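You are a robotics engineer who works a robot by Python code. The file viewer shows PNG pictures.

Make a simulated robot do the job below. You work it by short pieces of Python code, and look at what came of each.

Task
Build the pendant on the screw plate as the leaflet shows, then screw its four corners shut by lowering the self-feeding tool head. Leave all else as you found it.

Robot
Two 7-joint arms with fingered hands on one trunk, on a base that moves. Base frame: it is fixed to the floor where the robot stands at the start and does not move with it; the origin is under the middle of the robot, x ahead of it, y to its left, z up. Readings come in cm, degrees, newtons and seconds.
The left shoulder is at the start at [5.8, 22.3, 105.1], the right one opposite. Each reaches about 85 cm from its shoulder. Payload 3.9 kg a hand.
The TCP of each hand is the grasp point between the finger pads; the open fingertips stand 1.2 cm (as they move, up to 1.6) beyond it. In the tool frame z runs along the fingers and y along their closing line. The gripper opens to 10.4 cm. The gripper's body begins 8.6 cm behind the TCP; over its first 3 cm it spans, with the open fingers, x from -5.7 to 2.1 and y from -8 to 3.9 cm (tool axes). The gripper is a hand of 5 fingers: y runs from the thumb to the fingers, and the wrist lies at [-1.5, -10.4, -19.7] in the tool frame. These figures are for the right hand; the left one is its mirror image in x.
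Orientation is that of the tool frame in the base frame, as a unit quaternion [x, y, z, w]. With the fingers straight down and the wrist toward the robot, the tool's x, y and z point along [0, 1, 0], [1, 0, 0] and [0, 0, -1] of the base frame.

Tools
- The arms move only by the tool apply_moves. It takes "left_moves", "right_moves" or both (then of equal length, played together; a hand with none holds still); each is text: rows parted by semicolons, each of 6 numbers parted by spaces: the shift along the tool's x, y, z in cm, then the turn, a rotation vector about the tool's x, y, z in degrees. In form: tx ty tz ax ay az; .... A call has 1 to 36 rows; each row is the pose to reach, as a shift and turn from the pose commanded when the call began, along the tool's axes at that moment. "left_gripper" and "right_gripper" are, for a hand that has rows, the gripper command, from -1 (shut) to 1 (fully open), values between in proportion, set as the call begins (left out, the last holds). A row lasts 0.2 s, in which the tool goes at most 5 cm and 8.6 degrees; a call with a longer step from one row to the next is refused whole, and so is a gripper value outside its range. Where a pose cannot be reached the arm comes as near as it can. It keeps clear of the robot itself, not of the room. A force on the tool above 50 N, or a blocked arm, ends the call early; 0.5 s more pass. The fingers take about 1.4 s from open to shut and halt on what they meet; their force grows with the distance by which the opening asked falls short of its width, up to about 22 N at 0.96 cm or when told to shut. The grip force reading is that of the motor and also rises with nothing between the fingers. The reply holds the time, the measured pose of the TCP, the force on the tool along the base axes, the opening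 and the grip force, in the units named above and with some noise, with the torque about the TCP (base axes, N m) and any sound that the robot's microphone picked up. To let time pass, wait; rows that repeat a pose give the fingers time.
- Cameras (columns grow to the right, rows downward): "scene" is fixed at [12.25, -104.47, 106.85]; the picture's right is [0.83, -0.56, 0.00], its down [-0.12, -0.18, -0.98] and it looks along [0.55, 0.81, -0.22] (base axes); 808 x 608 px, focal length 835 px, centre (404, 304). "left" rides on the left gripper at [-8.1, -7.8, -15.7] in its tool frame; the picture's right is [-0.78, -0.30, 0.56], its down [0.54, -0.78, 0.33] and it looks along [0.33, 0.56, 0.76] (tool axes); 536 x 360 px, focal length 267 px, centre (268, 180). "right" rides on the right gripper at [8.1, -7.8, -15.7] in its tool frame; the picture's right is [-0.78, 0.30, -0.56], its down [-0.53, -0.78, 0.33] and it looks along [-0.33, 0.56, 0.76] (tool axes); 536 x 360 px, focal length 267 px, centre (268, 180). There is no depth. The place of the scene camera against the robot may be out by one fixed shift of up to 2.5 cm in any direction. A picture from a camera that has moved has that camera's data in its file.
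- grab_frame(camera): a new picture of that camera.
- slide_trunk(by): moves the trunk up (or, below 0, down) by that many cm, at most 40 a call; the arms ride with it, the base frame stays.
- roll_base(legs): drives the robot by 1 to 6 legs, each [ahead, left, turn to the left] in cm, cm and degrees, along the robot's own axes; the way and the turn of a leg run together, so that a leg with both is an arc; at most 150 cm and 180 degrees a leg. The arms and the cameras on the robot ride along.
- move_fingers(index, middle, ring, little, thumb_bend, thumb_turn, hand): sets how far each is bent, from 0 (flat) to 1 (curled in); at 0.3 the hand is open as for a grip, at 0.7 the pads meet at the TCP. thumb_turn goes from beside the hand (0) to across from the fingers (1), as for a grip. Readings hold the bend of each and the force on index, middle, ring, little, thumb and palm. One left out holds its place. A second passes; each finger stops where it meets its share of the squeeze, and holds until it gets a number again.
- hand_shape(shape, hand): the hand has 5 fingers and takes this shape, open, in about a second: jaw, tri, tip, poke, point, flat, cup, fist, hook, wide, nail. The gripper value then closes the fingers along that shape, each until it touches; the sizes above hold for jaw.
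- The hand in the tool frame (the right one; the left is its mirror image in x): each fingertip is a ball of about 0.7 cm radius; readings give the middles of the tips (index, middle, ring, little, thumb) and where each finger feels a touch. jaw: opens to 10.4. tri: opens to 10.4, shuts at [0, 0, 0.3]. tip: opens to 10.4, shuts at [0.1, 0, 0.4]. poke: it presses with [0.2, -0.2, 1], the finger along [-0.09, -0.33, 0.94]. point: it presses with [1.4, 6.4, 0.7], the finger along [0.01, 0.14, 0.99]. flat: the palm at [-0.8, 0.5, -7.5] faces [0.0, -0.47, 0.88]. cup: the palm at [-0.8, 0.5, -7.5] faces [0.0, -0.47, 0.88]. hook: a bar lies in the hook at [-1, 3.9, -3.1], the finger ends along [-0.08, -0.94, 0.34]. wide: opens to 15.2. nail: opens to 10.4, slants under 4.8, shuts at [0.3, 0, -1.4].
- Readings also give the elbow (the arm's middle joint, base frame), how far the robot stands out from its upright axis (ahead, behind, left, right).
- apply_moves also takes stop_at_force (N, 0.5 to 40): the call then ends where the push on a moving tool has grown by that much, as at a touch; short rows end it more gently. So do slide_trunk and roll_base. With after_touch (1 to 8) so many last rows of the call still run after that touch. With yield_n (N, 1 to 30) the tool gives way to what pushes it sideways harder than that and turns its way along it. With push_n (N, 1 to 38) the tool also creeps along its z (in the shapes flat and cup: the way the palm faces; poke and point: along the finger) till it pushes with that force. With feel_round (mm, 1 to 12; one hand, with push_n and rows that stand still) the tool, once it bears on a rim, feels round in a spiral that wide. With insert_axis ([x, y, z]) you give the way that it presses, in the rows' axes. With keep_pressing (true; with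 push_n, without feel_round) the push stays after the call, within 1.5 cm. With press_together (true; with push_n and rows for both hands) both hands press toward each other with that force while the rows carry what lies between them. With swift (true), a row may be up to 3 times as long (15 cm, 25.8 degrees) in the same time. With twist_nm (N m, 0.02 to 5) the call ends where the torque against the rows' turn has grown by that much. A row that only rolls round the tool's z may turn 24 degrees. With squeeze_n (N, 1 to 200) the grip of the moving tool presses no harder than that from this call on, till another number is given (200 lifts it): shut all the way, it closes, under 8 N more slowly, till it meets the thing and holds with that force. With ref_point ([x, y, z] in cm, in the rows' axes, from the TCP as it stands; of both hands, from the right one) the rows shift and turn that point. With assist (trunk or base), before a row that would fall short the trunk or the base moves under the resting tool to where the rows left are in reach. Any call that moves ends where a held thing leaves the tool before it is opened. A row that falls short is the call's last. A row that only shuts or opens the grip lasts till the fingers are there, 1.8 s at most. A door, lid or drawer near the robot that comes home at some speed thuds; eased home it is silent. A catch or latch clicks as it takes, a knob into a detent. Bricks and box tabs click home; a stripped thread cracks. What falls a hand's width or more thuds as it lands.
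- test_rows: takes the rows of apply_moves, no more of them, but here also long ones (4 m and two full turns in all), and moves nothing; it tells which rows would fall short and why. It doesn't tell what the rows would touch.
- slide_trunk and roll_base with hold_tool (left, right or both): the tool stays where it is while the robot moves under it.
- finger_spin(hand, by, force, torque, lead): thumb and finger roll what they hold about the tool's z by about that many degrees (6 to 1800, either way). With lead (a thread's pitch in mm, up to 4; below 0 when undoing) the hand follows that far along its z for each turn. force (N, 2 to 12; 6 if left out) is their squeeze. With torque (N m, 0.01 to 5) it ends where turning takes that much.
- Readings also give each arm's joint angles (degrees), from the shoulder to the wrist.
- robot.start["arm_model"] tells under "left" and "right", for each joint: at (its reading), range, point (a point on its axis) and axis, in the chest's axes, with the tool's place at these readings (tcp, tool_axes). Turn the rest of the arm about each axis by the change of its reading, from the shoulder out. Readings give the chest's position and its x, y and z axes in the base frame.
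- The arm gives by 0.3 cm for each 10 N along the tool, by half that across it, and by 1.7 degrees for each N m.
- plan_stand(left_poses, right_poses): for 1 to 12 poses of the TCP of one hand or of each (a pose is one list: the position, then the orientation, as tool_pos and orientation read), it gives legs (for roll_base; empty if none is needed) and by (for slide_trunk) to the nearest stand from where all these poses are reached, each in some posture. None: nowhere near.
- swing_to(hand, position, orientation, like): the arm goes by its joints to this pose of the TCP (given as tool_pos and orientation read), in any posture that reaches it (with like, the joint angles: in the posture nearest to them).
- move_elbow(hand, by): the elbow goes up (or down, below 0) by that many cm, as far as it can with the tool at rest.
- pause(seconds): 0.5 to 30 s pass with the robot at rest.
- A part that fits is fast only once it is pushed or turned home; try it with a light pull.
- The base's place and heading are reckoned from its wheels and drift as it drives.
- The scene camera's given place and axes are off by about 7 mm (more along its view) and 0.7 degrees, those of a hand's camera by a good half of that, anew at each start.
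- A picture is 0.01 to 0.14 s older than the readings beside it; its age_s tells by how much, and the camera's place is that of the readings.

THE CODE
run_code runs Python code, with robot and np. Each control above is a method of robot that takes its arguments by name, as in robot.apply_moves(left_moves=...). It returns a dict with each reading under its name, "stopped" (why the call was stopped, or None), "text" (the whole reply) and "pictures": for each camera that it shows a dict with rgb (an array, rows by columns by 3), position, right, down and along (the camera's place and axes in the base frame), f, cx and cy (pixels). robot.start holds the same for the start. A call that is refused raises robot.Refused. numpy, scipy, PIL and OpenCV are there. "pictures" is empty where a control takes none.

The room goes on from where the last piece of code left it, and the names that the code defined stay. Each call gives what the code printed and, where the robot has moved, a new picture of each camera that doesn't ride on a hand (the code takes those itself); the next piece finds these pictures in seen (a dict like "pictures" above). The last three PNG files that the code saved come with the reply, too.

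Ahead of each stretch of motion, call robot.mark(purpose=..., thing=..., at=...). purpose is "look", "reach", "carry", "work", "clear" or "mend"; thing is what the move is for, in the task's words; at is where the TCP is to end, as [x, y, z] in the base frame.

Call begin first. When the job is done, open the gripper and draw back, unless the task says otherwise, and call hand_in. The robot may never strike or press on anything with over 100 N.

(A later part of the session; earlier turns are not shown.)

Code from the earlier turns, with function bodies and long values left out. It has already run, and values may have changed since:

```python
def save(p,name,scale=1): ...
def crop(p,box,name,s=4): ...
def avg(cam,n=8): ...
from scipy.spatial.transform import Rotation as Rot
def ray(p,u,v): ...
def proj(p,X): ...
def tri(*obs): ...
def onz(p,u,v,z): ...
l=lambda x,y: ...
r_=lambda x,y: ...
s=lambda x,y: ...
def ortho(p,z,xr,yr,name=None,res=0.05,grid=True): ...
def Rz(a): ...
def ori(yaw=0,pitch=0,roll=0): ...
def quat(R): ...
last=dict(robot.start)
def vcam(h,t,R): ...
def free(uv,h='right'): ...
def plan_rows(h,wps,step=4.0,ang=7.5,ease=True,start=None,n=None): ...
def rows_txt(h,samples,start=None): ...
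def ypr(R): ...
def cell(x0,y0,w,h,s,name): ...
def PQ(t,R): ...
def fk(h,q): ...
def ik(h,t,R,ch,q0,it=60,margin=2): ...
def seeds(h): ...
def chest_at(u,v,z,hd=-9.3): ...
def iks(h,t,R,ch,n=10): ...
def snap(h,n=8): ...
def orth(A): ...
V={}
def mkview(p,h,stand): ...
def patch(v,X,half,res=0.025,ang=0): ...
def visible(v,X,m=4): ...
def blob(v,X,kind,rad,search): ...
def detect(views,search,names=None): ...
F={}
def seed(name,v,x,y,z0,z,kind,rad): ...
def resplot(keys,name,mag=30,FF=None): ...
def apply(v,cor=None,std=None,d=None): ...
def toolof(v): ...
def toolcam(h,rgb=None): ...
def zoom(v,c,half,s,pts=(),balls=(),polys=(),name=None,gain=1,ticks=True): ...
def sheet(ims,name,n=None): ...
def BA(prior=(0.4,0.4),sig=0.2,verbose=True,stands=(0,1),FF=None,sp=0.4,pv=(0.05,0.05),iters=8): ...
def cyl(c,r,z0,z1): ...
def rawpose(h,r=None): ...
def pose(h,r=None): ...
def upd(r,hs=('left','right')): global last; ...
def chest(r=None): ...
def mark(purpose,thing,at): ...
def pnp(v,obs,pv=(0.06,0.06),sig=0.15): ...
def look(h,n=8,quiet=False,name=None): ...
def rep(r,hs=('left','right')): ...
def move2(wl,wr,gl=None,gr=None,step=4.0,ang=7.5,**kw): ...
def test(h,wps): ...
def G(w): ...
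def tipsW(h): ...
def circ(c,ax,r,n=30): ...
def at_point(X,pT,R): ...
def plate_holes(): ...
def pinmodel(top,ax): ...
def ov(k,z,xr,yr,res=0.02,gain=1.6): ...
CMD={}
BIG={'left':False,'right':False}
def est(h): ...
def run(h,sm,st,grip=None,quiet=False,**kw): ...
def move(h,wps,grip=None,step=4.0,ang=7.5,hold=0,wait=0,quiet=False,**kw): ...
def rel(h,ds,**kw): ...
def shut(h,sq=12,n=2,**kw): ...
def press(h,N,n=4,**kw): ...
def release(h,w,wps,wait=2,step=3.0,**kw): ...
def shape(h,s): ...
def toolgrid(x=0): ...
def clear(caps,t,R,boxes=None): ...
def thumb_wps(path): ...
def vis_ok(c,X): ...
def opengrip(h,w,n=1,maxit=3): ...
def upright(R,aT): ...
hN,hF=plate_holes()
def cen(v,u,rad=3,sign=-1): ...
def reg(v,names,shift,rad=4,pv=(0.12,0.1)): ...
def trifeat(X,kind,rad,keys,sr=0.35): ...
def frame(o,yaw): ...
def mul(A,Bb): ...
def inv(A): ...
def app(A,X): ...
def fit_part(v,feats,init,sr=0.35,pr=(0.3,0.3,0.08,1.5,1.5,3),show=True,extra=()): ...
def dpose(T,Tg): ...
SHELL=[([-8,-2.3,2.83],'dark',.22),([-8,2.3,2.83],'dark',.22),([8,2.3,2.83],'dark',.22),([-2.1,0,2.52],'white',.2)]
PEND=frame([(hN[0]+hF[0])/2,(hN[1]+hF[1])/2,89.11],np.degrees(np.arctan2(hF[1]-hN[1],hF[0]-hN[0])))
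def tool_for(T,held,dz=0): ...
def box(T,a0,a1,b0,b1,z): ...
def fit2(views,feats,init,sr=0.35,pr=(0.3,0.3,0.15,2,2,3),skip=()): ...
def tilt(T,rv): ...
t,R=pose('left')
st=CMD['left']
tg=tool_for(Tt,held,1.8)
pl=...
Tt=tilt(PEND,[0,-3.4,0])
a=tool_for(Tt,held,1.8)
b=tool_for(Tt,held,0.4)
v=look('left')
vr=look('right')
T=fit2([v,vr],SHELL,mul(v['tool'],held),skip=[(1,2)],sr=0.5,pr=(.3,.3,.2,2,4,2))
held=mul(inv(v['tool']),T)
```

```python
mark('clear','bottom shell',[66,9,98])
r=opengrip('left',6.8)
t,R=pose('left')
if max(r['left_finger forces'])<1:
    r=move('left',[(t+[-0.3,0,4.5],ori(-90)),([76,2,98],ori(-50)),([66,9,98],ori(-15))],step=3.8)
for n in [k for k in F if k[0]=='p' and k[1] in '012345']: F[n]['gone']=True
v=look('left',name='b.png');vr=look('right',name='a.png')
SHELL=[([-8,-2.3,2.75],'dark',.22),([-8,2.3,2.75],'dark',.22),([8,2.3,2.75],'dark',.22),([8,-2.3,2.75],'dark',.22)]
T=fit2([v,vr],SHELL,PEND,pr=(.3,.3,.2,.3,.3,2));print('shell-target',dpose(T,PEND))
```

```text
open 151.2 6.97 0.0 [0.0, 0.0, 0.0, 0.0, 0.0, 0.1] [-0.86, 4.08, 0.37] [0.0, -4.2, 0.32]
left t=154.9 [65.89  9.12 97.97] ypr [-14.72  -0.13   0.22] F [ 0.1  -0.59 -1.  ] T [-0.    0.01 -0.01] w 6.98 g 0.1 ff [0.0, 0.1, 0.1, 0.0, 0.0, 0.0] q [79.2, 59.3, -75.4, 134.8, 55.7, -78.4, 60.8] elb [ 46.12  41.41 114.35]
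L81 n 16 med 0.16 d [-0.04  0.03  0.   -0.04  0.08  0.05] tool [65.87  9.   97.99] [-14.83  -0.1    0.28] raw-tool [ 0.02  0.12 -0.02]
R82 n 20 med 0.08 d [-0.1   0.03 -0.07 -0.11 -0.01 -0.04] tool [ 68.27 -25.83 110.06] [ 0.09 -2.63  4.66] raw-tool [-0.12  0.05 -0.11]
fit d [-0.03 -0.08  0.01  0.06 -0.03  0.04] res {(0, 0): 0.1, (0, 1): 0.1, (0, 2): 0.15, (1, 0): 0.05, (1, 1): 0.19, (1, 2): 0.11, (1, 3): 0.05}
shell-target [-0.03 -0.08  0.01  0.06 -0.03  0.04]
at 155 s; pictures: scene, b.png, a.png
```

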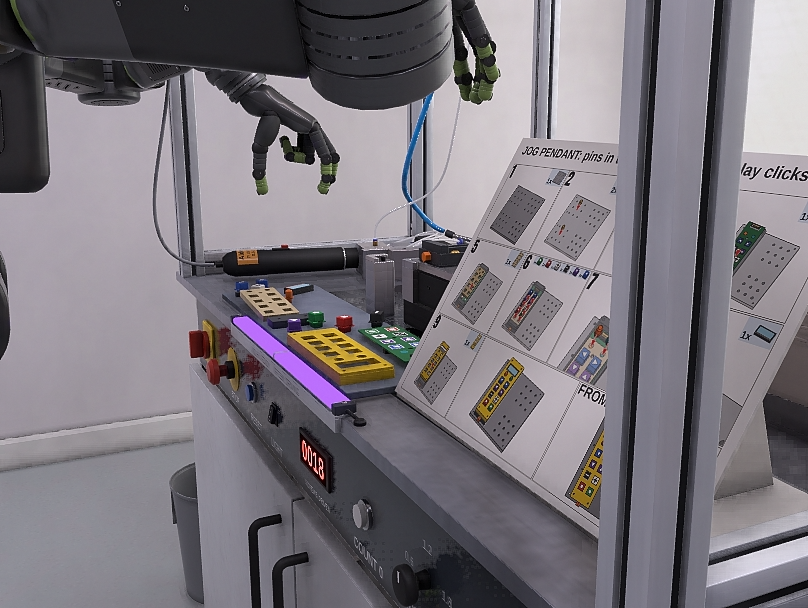

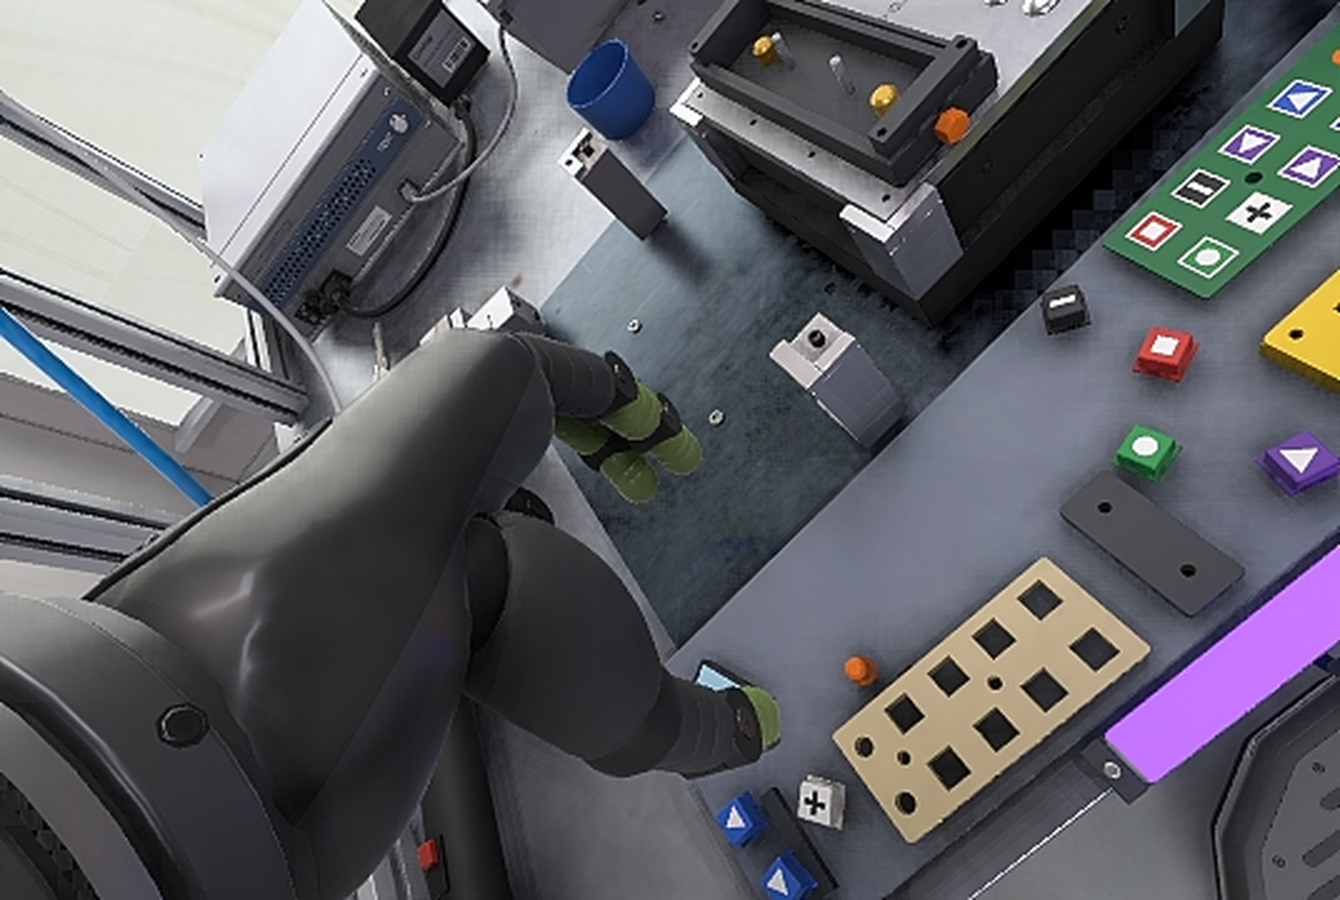

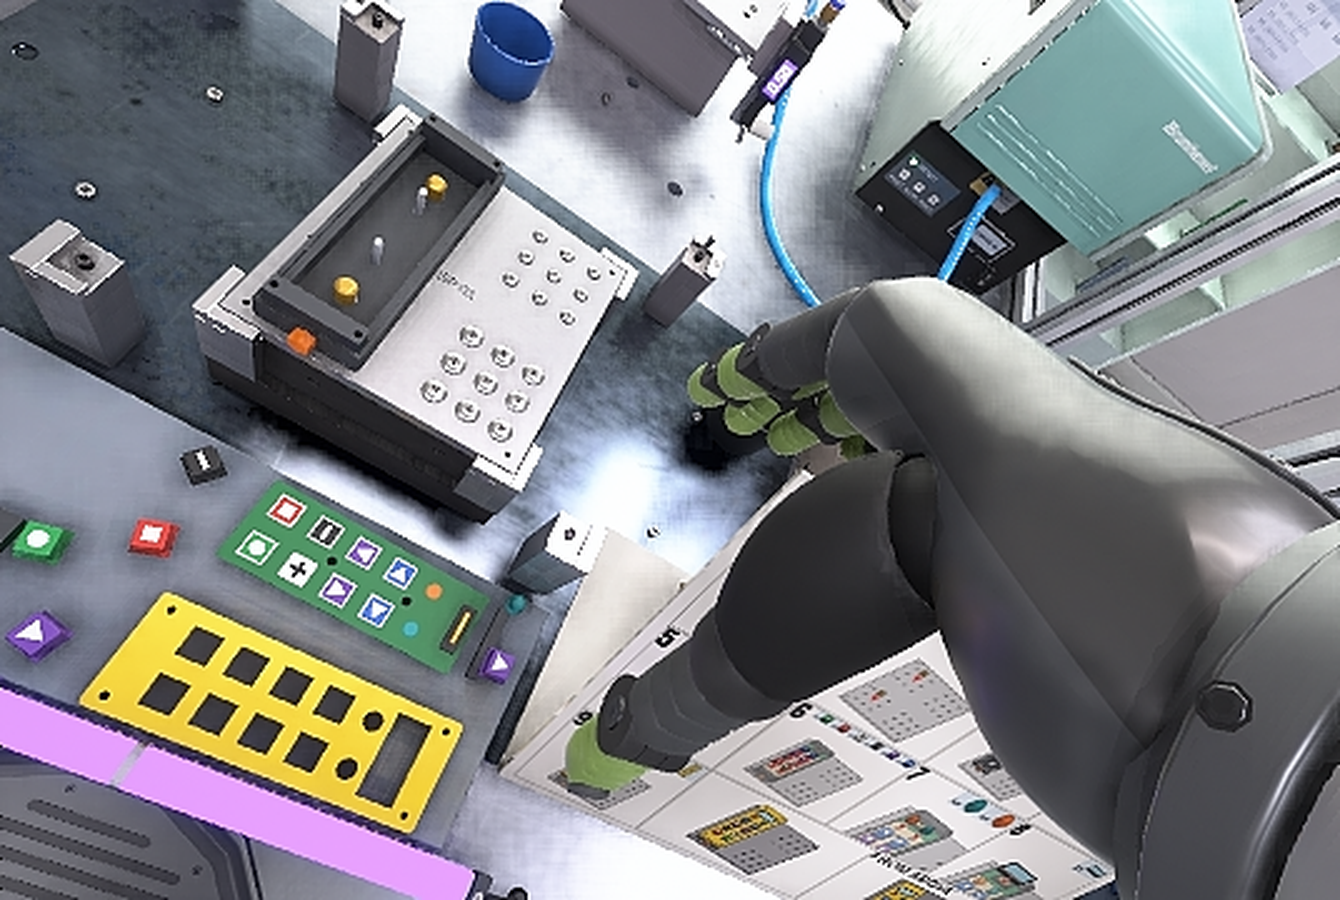

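```python
F['pe']=dict(X=np.array([83.75,-6.3,89.11]),kind='dark',rad=0.2,obs={});F['pf']=dict(X=np.array([89.15,-6.3,89.11]),kind='dark',rad=0.2,obs={})
F['hA']=dict(X=np.array([63.4,-2.05,82.0]),kind='dark',rad=0.24,obs={});F['hB']=dict(X=np.array([59.8,-2.0,82.0]),kind='dark',rad=0.24,obs={})
for i,x in enumerate([79.05,81.33,83.63]):
    for j,y in enumerate([-16.75,-18.95,-21.15]): F[f'sc{i}{j}']=dict(X=np.array([x,y,89.4]),kind='dark',rad=0.25,obs={},sig=0.4)
def adddet(names,keys,sr=0.3):
    for n in names:
        f=F[n]
        for k in keys:
            if k in V and visible({**V[k],'nomask':False},f['X'],6):
                o=blob(V[k],f['X'],f['kind'],f['rad'],sr)
                if o is not None: f['obs'][k]=o
adddet(['pe','pf'],['R5','R6','L2','L3','L18','L22','L27','L35','L48','L53','L54','L70','L75','L77','R82'])
adddet(['hA','hB'],['L35','L36','L67','L69','L81'])
adddet([n for n in F if n.startswith('sc')],['L2','L3','L18','L22','L27','L35','L48','L53','L70','L73','L75','L77','L31'])
keep=['R0','R1','R3','R4','R5','R6','R23','R82','L0','L1','L2','L3','S0','L11','L13','L16','L18','L22','L24','L27','L31','L35','L39','L43','L47','L48','L53','L54','L60','L62','L67','L69','L70','L75','L77','L81']
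for f in F.values(): f['obs']={k:o for k,o in f['obs'].items() if k in keep}
e=BA(iters=5,verbose=False)
for (n,k),x in e.items():
    if x>0.8: del F[n]['obs'][k]
e=BA(iters=4)
for n in F:
    if n[:2] in('sc','pe','pf','hA','hB','g1','g2','gO','gT') : print(n,F[n]['X'],len(F[n]['obs']),end=' | ')
hN,hF=plate_holes();print(hN,hF)
sheet([ov('L70',82.15,(65,74),(-30,-9),0.015,1.2),ov('R6',82.15,(65,74),(-30,-9),0.015,1.2)],'a.png',1)
```

```text
{'L0': (12, 0.1), 'L1': (21, 0.1), 'L11': (27, 0.06), 'L13': (16, 0.08), 'L16': (38, 0.08), 'L18': (16, 0.15), 'L2': (32, 0.1), 'L22': (29, 0.15), 'L24': (12, 0.08), 'L27': (27, 0.13), 'L3': (30, 0.11), 'L31': (25, 0.11), 'L35': (31, 0.09), 'L39': (19, 0.1), 'L43': (18, 0.13), 'L47': (19, 0.08), 'L48': (27, 0.12), 'L53': (25, 0.09), 'L54': (21, 0.1), 'L60': (11, 0.19), 'L62': (16, 0.16), 'L67': (18, 0.09), 'L69': (5, 0.08), 'L70': (11, 0.06), 'L75': (12, 0.09), 'L77': (11, 0.09), 'L81': (18, 0.12), 'R0': (35, 0.09), 'R1': (32, 0.19), 'R23': (40, 0.09), 'R3': (21, 0.24), 'R4': (41, 0.13), 'R5': (43, 0.09), 'R6': (43, 0.09), 'R82': (20, 0.08), 'S0': (14, 0.14)}
{'left': array([-0.42, -0.08, -0.48,  0.13, -0.23,  0.06]), 'right': array([-0.22,  1.  , -0.2 ,  0.13, -0.19, -0.2 ]), 'scene': array([ 1.73, -0.55, -1.63, -0.17,  0.45,  0.5 ])} {0: array([ 0.2 , -0.26, -0.1 ]), 1: array([ 0.14, -0.12, -0.04]), 2: array([0., 0., 0.])} tips [ 0.62 -0.61  0.51 -0.39 -0.35 -0.04  0.15 -0.14]
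sd [0.02 0.02 0.03 0.03 0.03 0.03 0.04 0.04 0.04 0.04 0.04 0.04]
gO [ 70.36 -22.9   82.06] 10 | gT [ 67.76 -22.8   82.06] 12 | g1 [ 69.3  -16.8   82.06] 17 | g2 [ 69.1  -21.75  82.05] 12 | pe [83.61 -6.26 89.07] 12 | pf [89.03 -6.29 89.07] 9 | hA [63.38 -2.04 82.22] 4 | hB [59.8  -2.02 82.11] 4 | sc00 [ 78.8  -16.58  90.05] 3 | sc01 [ 78.83 -18.75  90.  ] 2 | sc02 [ 79.05 -21.15  89.4 ] 0 | sc10 [ 81.26 -16.63  89.52] 5 | sc11 [ 81.25 -18.83  89.54] 4 | sc12 [ 81.26 -21.01  89.5 ] 3 | sc20 [ 83.56 -16.63  89.49] 4 | sc21 [ 83.5  -18.82  89.6 ] 5 | sc22 [ 83.77 -21.57  89.07] 3 | [81.31 -9.67 89.02] [91.34 -9.7  89.01]
at 155 s; pictures: a.png
```

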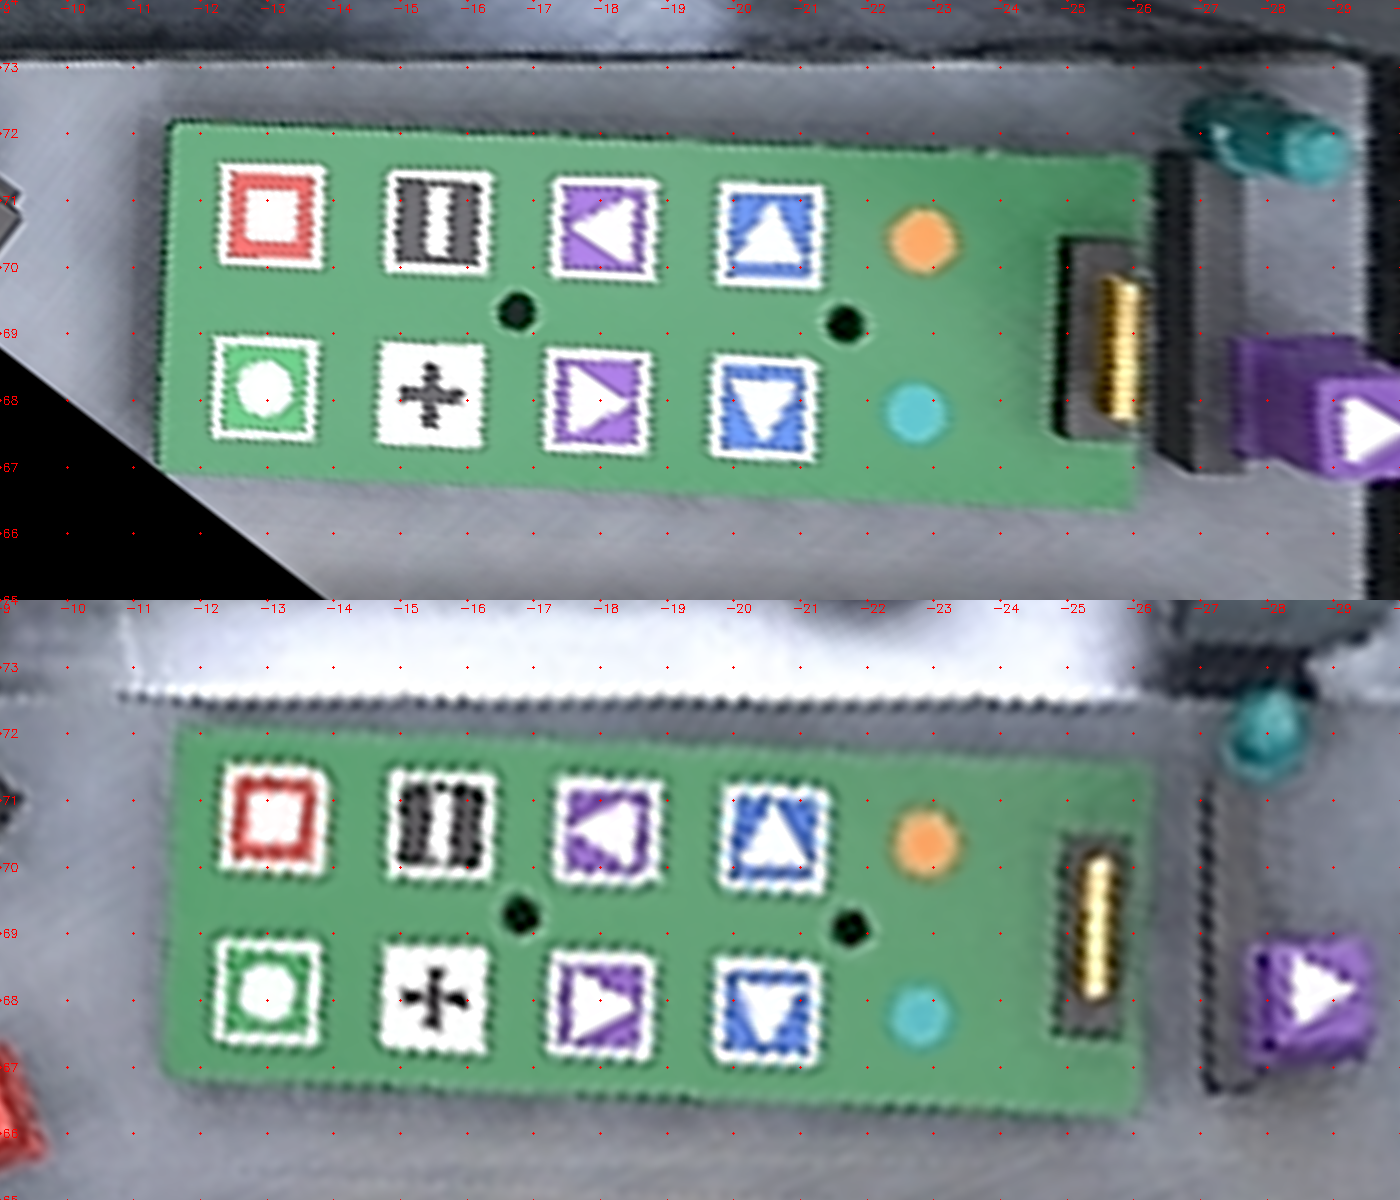

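```python
for n in [n for n in F if n.startswith('sc')]: del F[n]
PEND=frame([(hN[0]+hF[0])/2,(hN[1]+hF[1])/2,89.02],-0.2)
SH=fit2([V['L81'],V['R82']],SHELL,PEND,pr=(.3,.3,.2,.1,.1,2));print(dpose(SH,PEND))
for i,(X,kind,rad) in enumerate(SHELL): F[f'sh{i}']=dict(X=app(SH,X),kind=kind,rad=rad,obs={})
d=F['g2']['X']-F['g1']['X'];py=np.degrees(np.arctan2(d[1],d[0]));PCB0=frame(F['g1']['X']+2.08*d/np.linalg.norm(d),py);print(PCB0[0],py)
loc=lambda T,X:T[1].T@(np.array(X)-T[0])
print([loc(PCB0,F[n]['X']) for n in ('g1','g2','gO','gT')])
ks=['L11','L13','L16','L70','L75','R5','R6','L81']
PCBF=[(loc(PCB0,F[n]['X']),F[n]['kind'],F[n]['rad']) for n in ('g1','g2','gO','gT')]
for a,b,kind,rad in ((-5.8,-1.3,'white',.38),(-3.3,-1.3,'dark',.33),(-5.8,1.3,'white',.4)):
    X,e=trifeat(app(PCB0,[a,b,0]),kind,rad,ks,0.25);print(loc(PCB0,X),e);PCBF.append((loc(PCB0,X)*[1,1,0],kind,rad))
mark('reach','circuit board',PCB0[0]+[0,0,0.3])
r=shape('right','tri')
Rg=ori(py+90)
test('right',[([69.2,-19.1,92],Rg),([69.2,-19.1,82.4],Rg),([69.2,-19.1,95],Rg),([80,-12,97],ori(45)),([86.5,-9.7,93],ori(90)),([86.5,-9.7,91],ori(90))])
r=move('right',[([68.5,-20,100],Rg),([69.15,-19.05,86.5],Rg)],grip=G(5.9),step=2.5,hold=2);print(r['right_fingertips'])
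v=look('right',name='b.png');print(tipsW('right'))
```

```text
fit d [-0.04 -0.08  0.01  0.   -0.03  0.09] res {(0, 0): 0.13, (0, 1): 0.11, (0, 2): 0.13, (1, 0): 0.05, (1, 1): 0.22, (1, 2): 0.14, (1, 3): 0.15}
[-0.04 -0.08  0.01  0.   -0.03  0.09]
[ 69.21 -18.88  82.05] -92.29393426885419
[array([-2.08, -0.  ,  0.  ]), array([ 2.88, -0.  , -0.  ]), array([3.98, 1.3 , 0.01]), array([ 3.98, -1.29,  0.01])]
[-5.84 -1.31  0.01] [0.0, 0.0, 0.0, 0.1, 0.1, 0.0, 0.1, 0.0]
[-3.33 -1.31  0.01] [0.1, 0.2, 0.1, 0.0, 0.1, 0.1, 0.1, 0.0]
[-5.84  1.3   0.02] [0.0, 0.0, 0.0, 0.0, 0.0, 0.0, 0.1, 0.1]
[[0.77, 5.79, 0.35], [-0.91, 5.84, 0.4], [-2.55, -0.75, -5.07], [-3.55, -0.88, -5.51], [0.02, -5.92, 0.21]] 10.21
TEST every row is in reach
right t=159.6 [ 69.18 -18.85  86.65] ypr [-2.41  0.16  0.02] F [ 0.69 -0.5   0.  ] T [-0.01  0.02 -0.02] w 5.86 g 0.0 ff [0.0, 0.0, 0.0, 0.0, 0.1, 0.0] q [60.2, 38.8, -76.8, 122.0, 28.5, -89.9, 79.5] elb [ 51.13 -49.15 103.82]
  >> right_mean force [0.33, -0.07, 0.02]
[[0.9, 3.62, 0.38], [-0.93, 3.71, 0.41], [-2.51, -0.76, -5.53], [-3.62, -0.86, -6.17], [0.05, -3.71, 0.32]]
R83 n 11 med 0.06 d [ 0.02 -0.02 -0.04  0.01 -0.06 -0.04] tool [ 69.39 -19.02  86.6 ] [-2.44  0.06  0.1 ] raw-tool [-0.2   0.17  0.05]
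[[ 73.04 -18.28  86.22]
 [ 73.06 -20.11  86.19]
 [ 68.52 -21.51  92.12]
 [ 68.37 -22.61  92.76]
 [ 65.68 -18.82  86.27]]
at 160 s; pictures: scene, b.png
```

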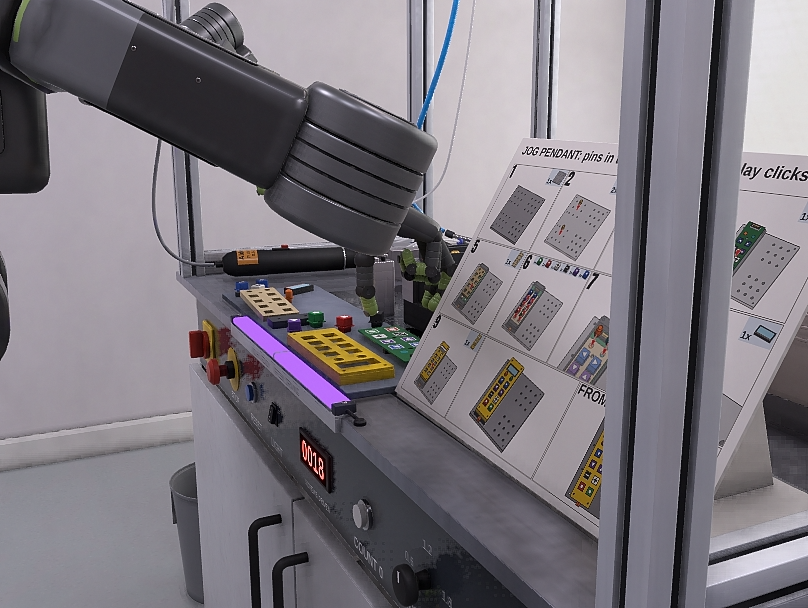

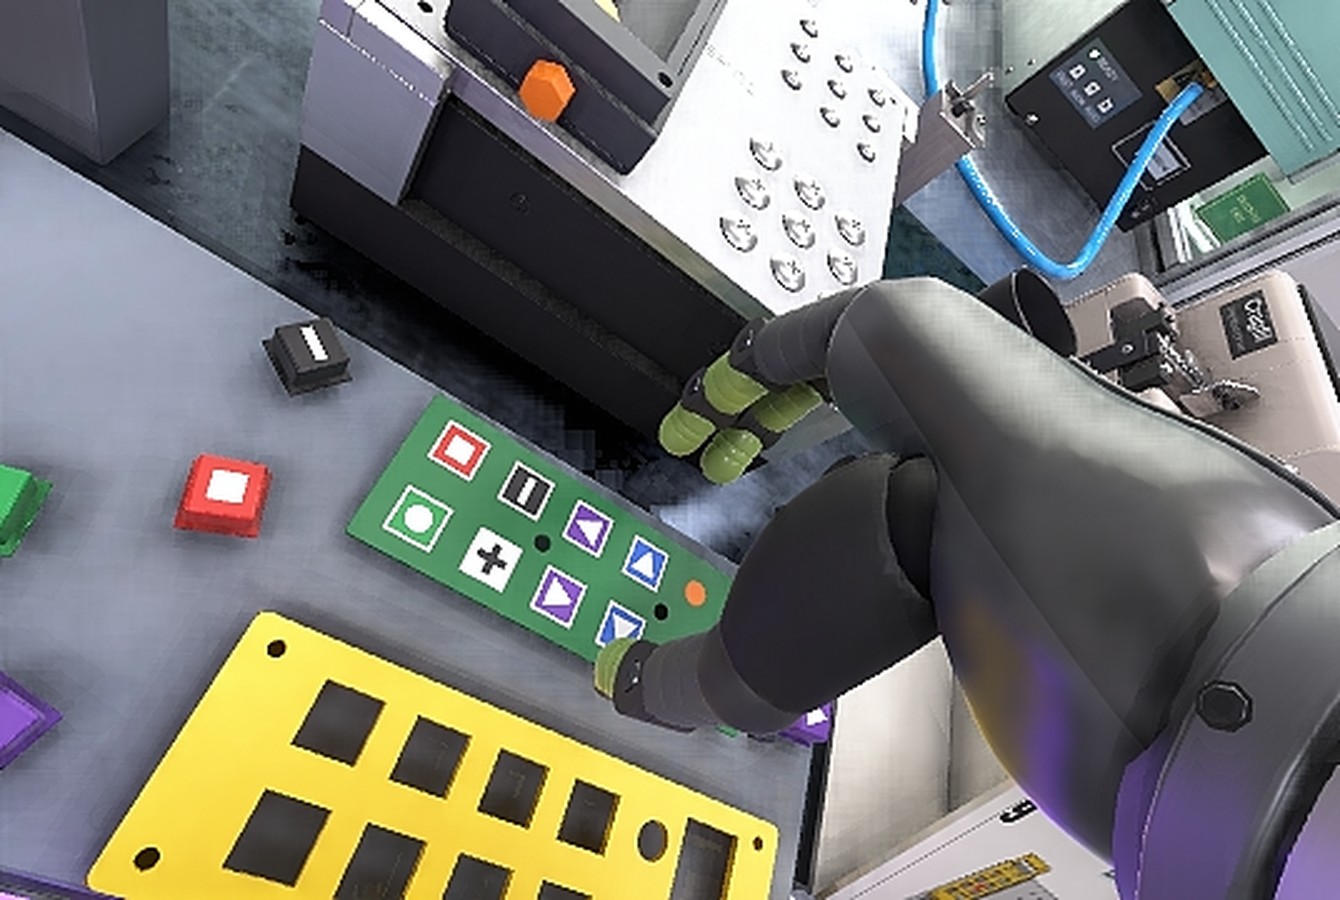

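```python
r=move('right',[([69.23,-19.05,84],Rg),([69.23,-19.05,82.33],Rg)],step=0.7,hold=1,stop_at_force=3)
v=look('right');sv=look('scene');vl=look('left');tw=tipsW('right');print(tw)
pl=[box(PCB0,-7.3,7.3,-2.6,2.6,0)];bl=[(tw[0],.7),(tw[1],.7),(tw[4],.8)]
sheet([zoom(v,proj(v,PCB0[0]),60,6,polys=pl,balls=bl,gain=1.3),zoom(sv,proj(sv,PCB0[0]),45,8,polys=pl,balls=bl,gain=1.3)],'a.png')
```

```text
right t=161.8 [ 69.32 -19.18  82.26] ypr [-2.41  0.16  0.02] F [ 0.31 -0.05  0.2 ] T [ 0.05 -0.03  0.03] w 5.86 g 0.0 ff [0.0, 0.1, 0.1, 0.1, 0.0, 0.0] q [55.7, 38.8, -79.1, 118.5, 22.9, -85.0, 80.1] elb [ 50.05 -49.   102.13]
R84 n 10 med 0.11 d [ 0.09 -0.04 -0.01  0.04  0.01  0.02] tool [ 69.41 -19.23  82.31] [-2.47  0.06  0.02] raw-tool [-0.09  0.04 -0.05]
L86 n 22 med 0.16 d [-0.05  0.03  0.   -0.04  0.05  0.01] tool [65.83  8.96 97.95] [-14.79  -0.06   0.27] raw-tool [ 0.06  0.12 -0.03]
[[ 73.07 -18.48  81.94]
 [ 73.08 -20.32  81.9 ]
 [ 68.54 -21.71  87.84]
 [ 68.39 -22.81  88.48]
 [ 65.71 -19.02  81.99]]
at 162 s; pictures: scene, a.png
```

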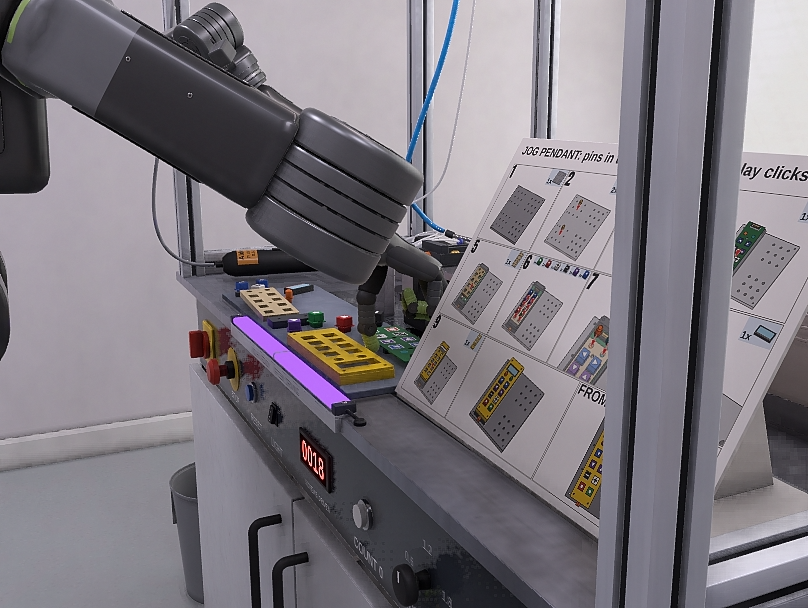

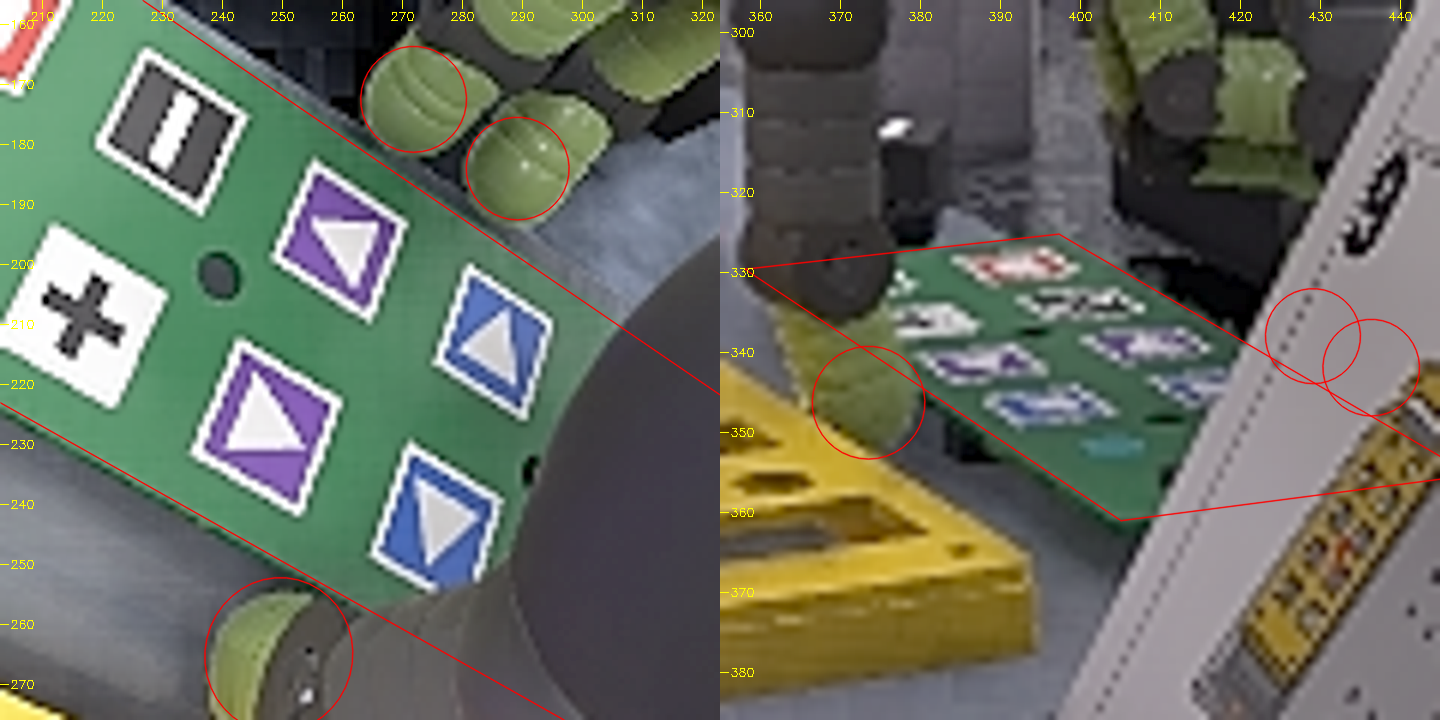

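```python
r=rel('right',[[-0.17,0.1,-0.1]],hold=1,quiet=True)
for n in ('g1','g2','gO','gT'): F[n]['gone']=True
r=shut('right',10,n=2)
v=look('right');vl=look('left');tw=tipsW('right');print(tw)
T=fit2([v],PCBF,PCB0,pr=(.3,.3,.1,2,2,2),skip=[(0,1),(0,2),(0,3)]);held=mul(inv(v['tool']),T);print(held[0],ypr(held[1]))
```

```text
right t=163.7 [ 69.18 -19.16  82.3 ] ypr [-2.41  0.16  0.02] F [-0.25 -0.95  0.5 ] T [-0.01  0.02 -0.01] w 4.91 g 9.7 ff [4.3, 4.6, 0.0, 0.0, 8.8, 0.1] q [55.5, 38.7, -79.2, 118.8, 22.7, -85.2, 80.3] elb [ 49.84 -49.04 101.83]
  >> right_mean force [0.59, -0.14, 1.45]
  >> right_touch [[0.78, 2.67, 0.43], [-0.91, 2.61, 0.56], None, None, [0.07, -2.65, 0.3]]
[[0.82, 3.02, 0.45], [-0.88, 3.2, 0.35], [-2.52, -0.67, -5.96], [-3.56, -0.72, -6.5], [0.06, -3.15, 0.26]]
R87 n 9 med 0.11 d [-0.06 -0.07  0.02 -0.03 -0.05  0.04] tool [ 69.19 -19.18  82.25] [-2.47  0.05  0.03] raw-tool [-0.01  0.02  0.05]
L88 n 21 med 0.1 d [-0.05  0.04  0.01 -0.03  0.06 -0.  ] tool [65.81  8.97 97.95] [-14.8   -0.04   0.25] raw-tool [ 0.05  0.11 -0.03]
[[ 72.24 -18.49  81.81]
 [ 72.35 -20.19  81.91]
 [ 68.41 -21.67  88.21]
 [ 68.31 -22.71  88.75]
 [ 66.04 -18.98  81.99]]
fit d [-0.11 -0.02  0.05  0.34  0.07  0.13] res {(0, 0): 0.14, (0, 4): 0.04, (0, 5): 0.08, (0, 6): 0.09}
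[ 0.28 -0.09  0.15] [89.69  0.13  0.31]
at 164 s; pictures: scene
```

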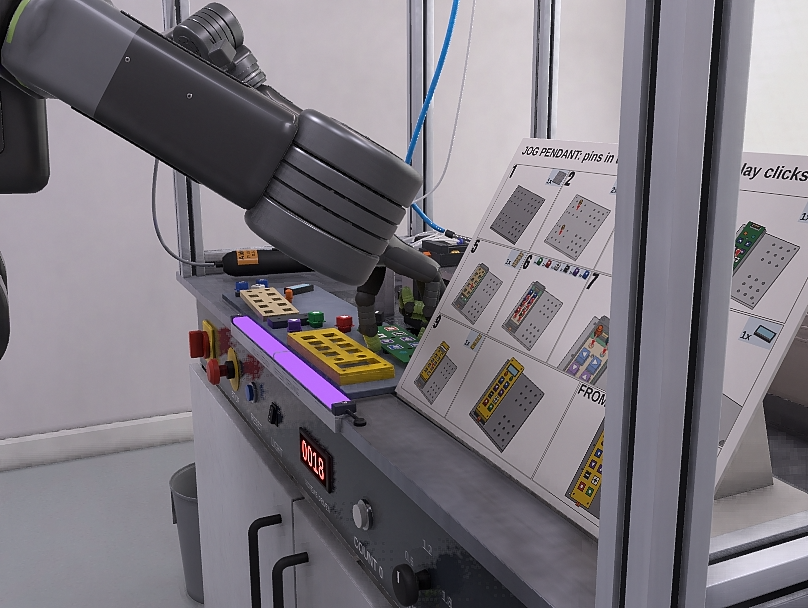

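```python
tg=tool_for(SH,held,3.9);print(tg[0],ypr(tg[1]))
mark('carry','circuit board',tool_for(SH,held,2.0)[0])
t,R=pose('right')
r=move('right',[(t+[0,0,1.5],R)],step=0.75,quiet=True)
v=look('right',name='b.png');T=fit2([v],PCBF,mul(v['tool'],held),pr=(.3,.3,.1,3,3,2),skip=[(0,1),(0,2),(0,3)]);print(r['right_contact_force'],r['right_finger forces'])
```

```text
[86.57 -9.68 93.08] [89.58  0.13 -0.34]
R89 n 8 med 0.11 d [ 0.01  0.07  0.09 -0.06 -0.07  0.06] tool [ 69.24 -19.13  83.72] [-2.47  0.09  0.09] raw-tool [-0.2   0.    0.07]
fit d [-0.04  0.02 -0.03  0.86  0.13 -0.06] res {(0, 0): 0.06, (0, 4): 0.04, (0, 5): 0.05, (0, 6): 0.02}
[-0.3, 0.3, -0.1] [4.7, 4.8, 0.0, 0.0, 9.3, 0.0]
at 165 s; pictures: scene, b.png
```

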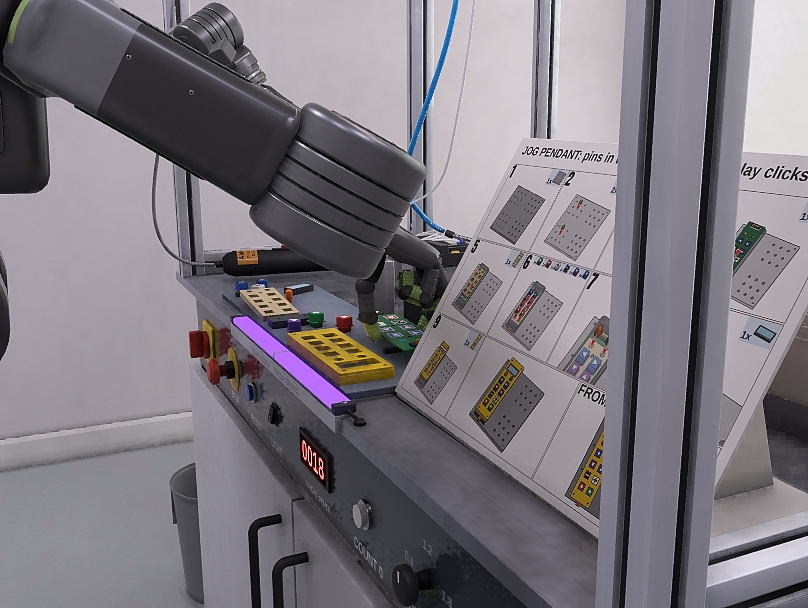

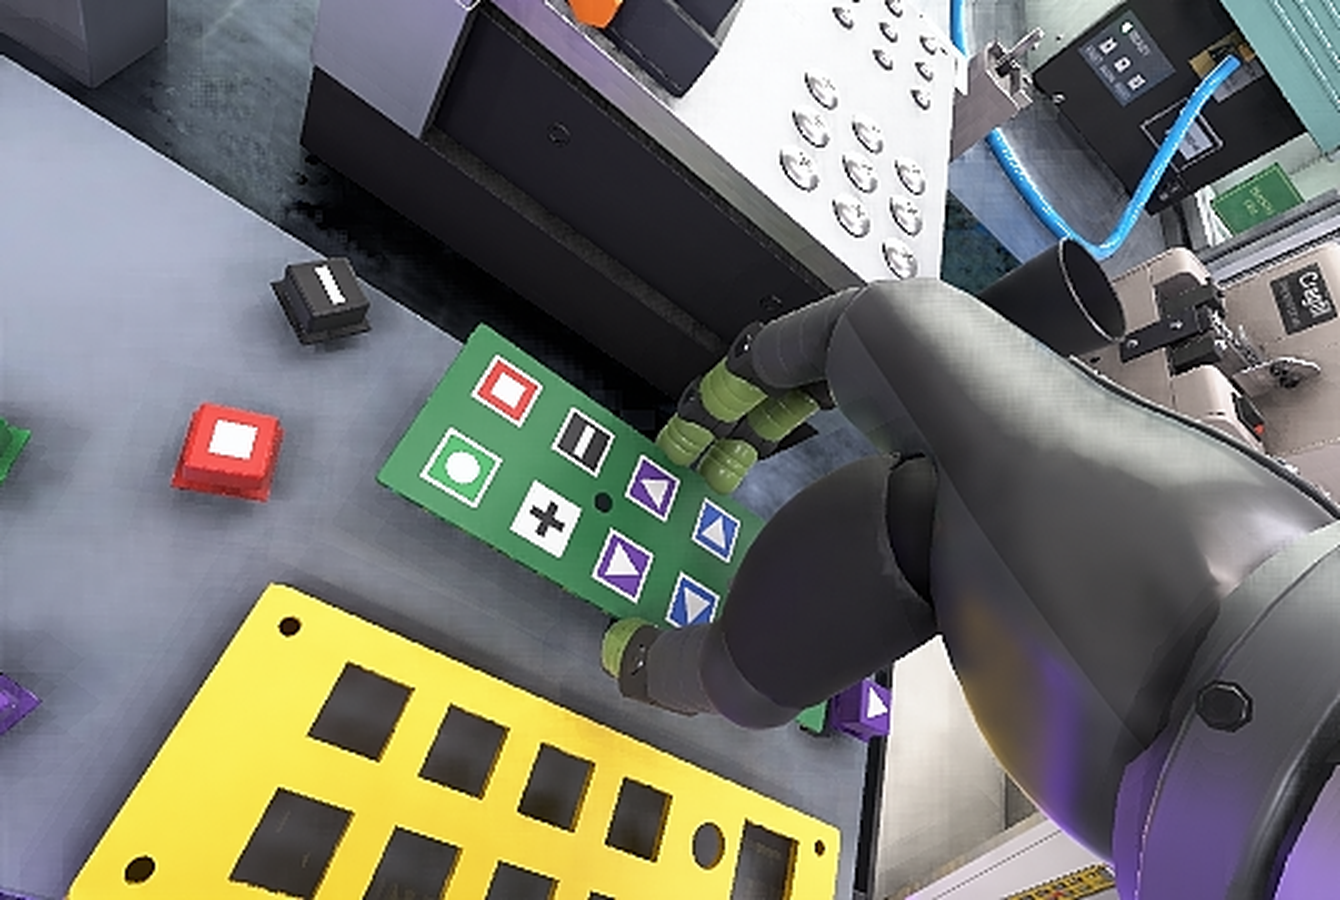

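```python
LT=np.array([[76.6,-31.6,106],[76.6,-70,106]]);LB=np.array([[61.3,-30.5,81.5],[61.3,-70,81.5]])
def armclear(h,q=None):
    c,C=chest();pts=c+fk(h,q if q is not None else last[h+'_joint angles'])[2]@C.T
    a,b=np.meshgrid(np.linspace(0,1,30),np.linspace(0,1,25));Lf=(LB[0]+(LT[0]-LB[0])*a[...,None]+(LT[1]-LT[0])*b[...,None]).reshape(-1,3)
    s=np.linspace(0,1,15)[:,None];out=[]
    for i,j in ((1,3),(3,5),(5,6)):
        Pp=pts[i]*(1-s)+pts[j]*s;out.append(round(float(np.linalg.norm(Pp[:,None]-Lf[None],axis=-1).min()),1))
    return out
r=move('right',[([69.2,-18,94.5],ori(0)),([77,-13,97],ori(45))],step=3,ang=6);print(armclear('right'))
q,e,pts=ik('right',tg[0],tg[1],chest(),last['right_joint angles']);print(q,e,pts[3],armclear('right',q))
```

```text
right t=167.8 [ 76.78 -12.79  97.19] ypr [45.2  -0.31  0.1 ] F [ 0.66 -0.3   0.3 ] T [-0.03  0.01  0.02] w 4.78 g 9.9 ff [4.6, 4.6, 0.0, 0.0, 9.2, 0.0] q [74.6, 33.1, -67.8, 100.9, 66.1, -69.6, 18.9] elb [ 55.5  -46.7  109.79]
  >> right_touch [[0.81, 2.6, 0.37], [-0.92, 2.56, 0.44], None, None, [0.0, -2.67, 0.31]]
[19.8, 14.1, 14.8]
[ 79.89   7.63 -65.95  39.04  97.99 -76.45 -64.49] 0.004973201155242019 [ 60.34 -32.78 111.48] [16.7, 8.4, 17.4]
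at 168 s; pictures: scene
```

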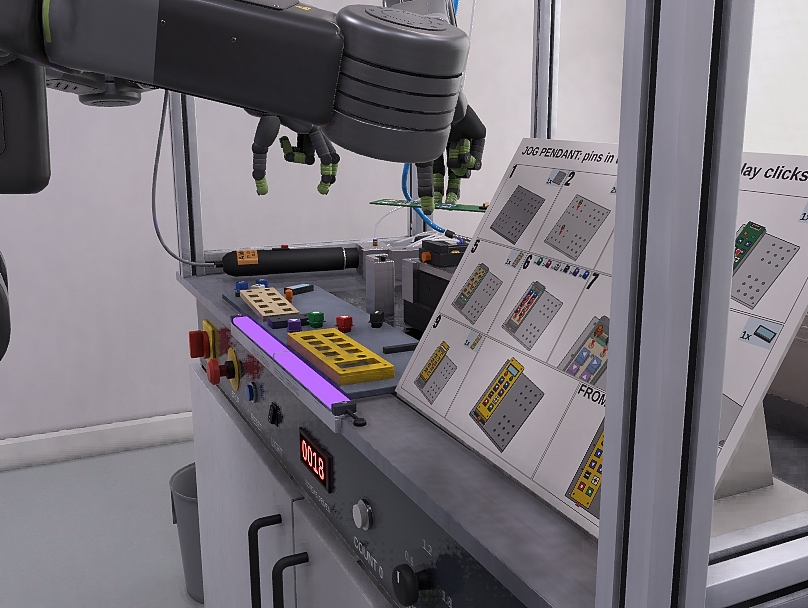

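```python
tg=tool_for(SH,held,3.6)
r=move('right',[(tg[0]+[-0.3,0,1.8],tg[1]),tg],step=2.5,ang=6,hold=3);print(armclear('right'))
for i in (2,3): F[f'sh{i}']['gone']=True
v=look('right',name='b.png');vl=look('left',name='a.png')
T=fit2([v,vl],PCBF,mul(v['tool'],held),pr=(.3,.3,.1,3,3,2),skip=[(0,1),(0,2),(0,3),(1,2),(1,3),(1,1),(1,0)]);print('pcb-shell',dpose(T,SH))
```

```text
right t=170.2 [86.33 -9.49 92.73] ypr [89.56 -0.09 -0.35] F [-0.05 -0.31 -0.3 ] T [ 0.01 -0.01 -0.02] w 4.78 g 10.1 ff [4.5, 5.0, 0.0, 0.1, 9.6, 0.0] q [78.2, 8.0, -62.7, 41.4, 94.2, -77.3, -63.1] elb [ 60.03 -33.23 110.56]
  >> right_mean force [0.56, 0.29, -0.56]
  >> right_touch [[0.77, 2.58, 0.42], [-0.93, 2.61, 0.38], None, None, [-0.05, -2.68, 0.27]]
[16.4, 8.2, 17.3]
R90 n 0 med None d None tool [86.53 -9.71 92.64] [89.58 -0.09 -0.37] raw-tool [-0.2   0.22  0.09]
L91 n 20 med 0.14 d [-0.07  0.01 -0.   -0.02  0.05  0.01] tool [65.84  8.99 97.95] [-14.82  -0.03   0.24] raw-tool [ 0.05  0.12 -0.03]
fit d [ 0.05 -0.02 -0.11 -0.37  1.7   0.12] res {(0, 0): 0.19, (0, 4): 0.19, (0, 5): 0.07, (0, 6): 0.1, (1, 4): 0.19, (1, 5): 0.47, (1, 6): 0.31}
pcb-shell [ 0.01 -0.06  3.35 -0.59  1.66  0.12]
at 170 s; pictures: scene, b.png, a.png
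```

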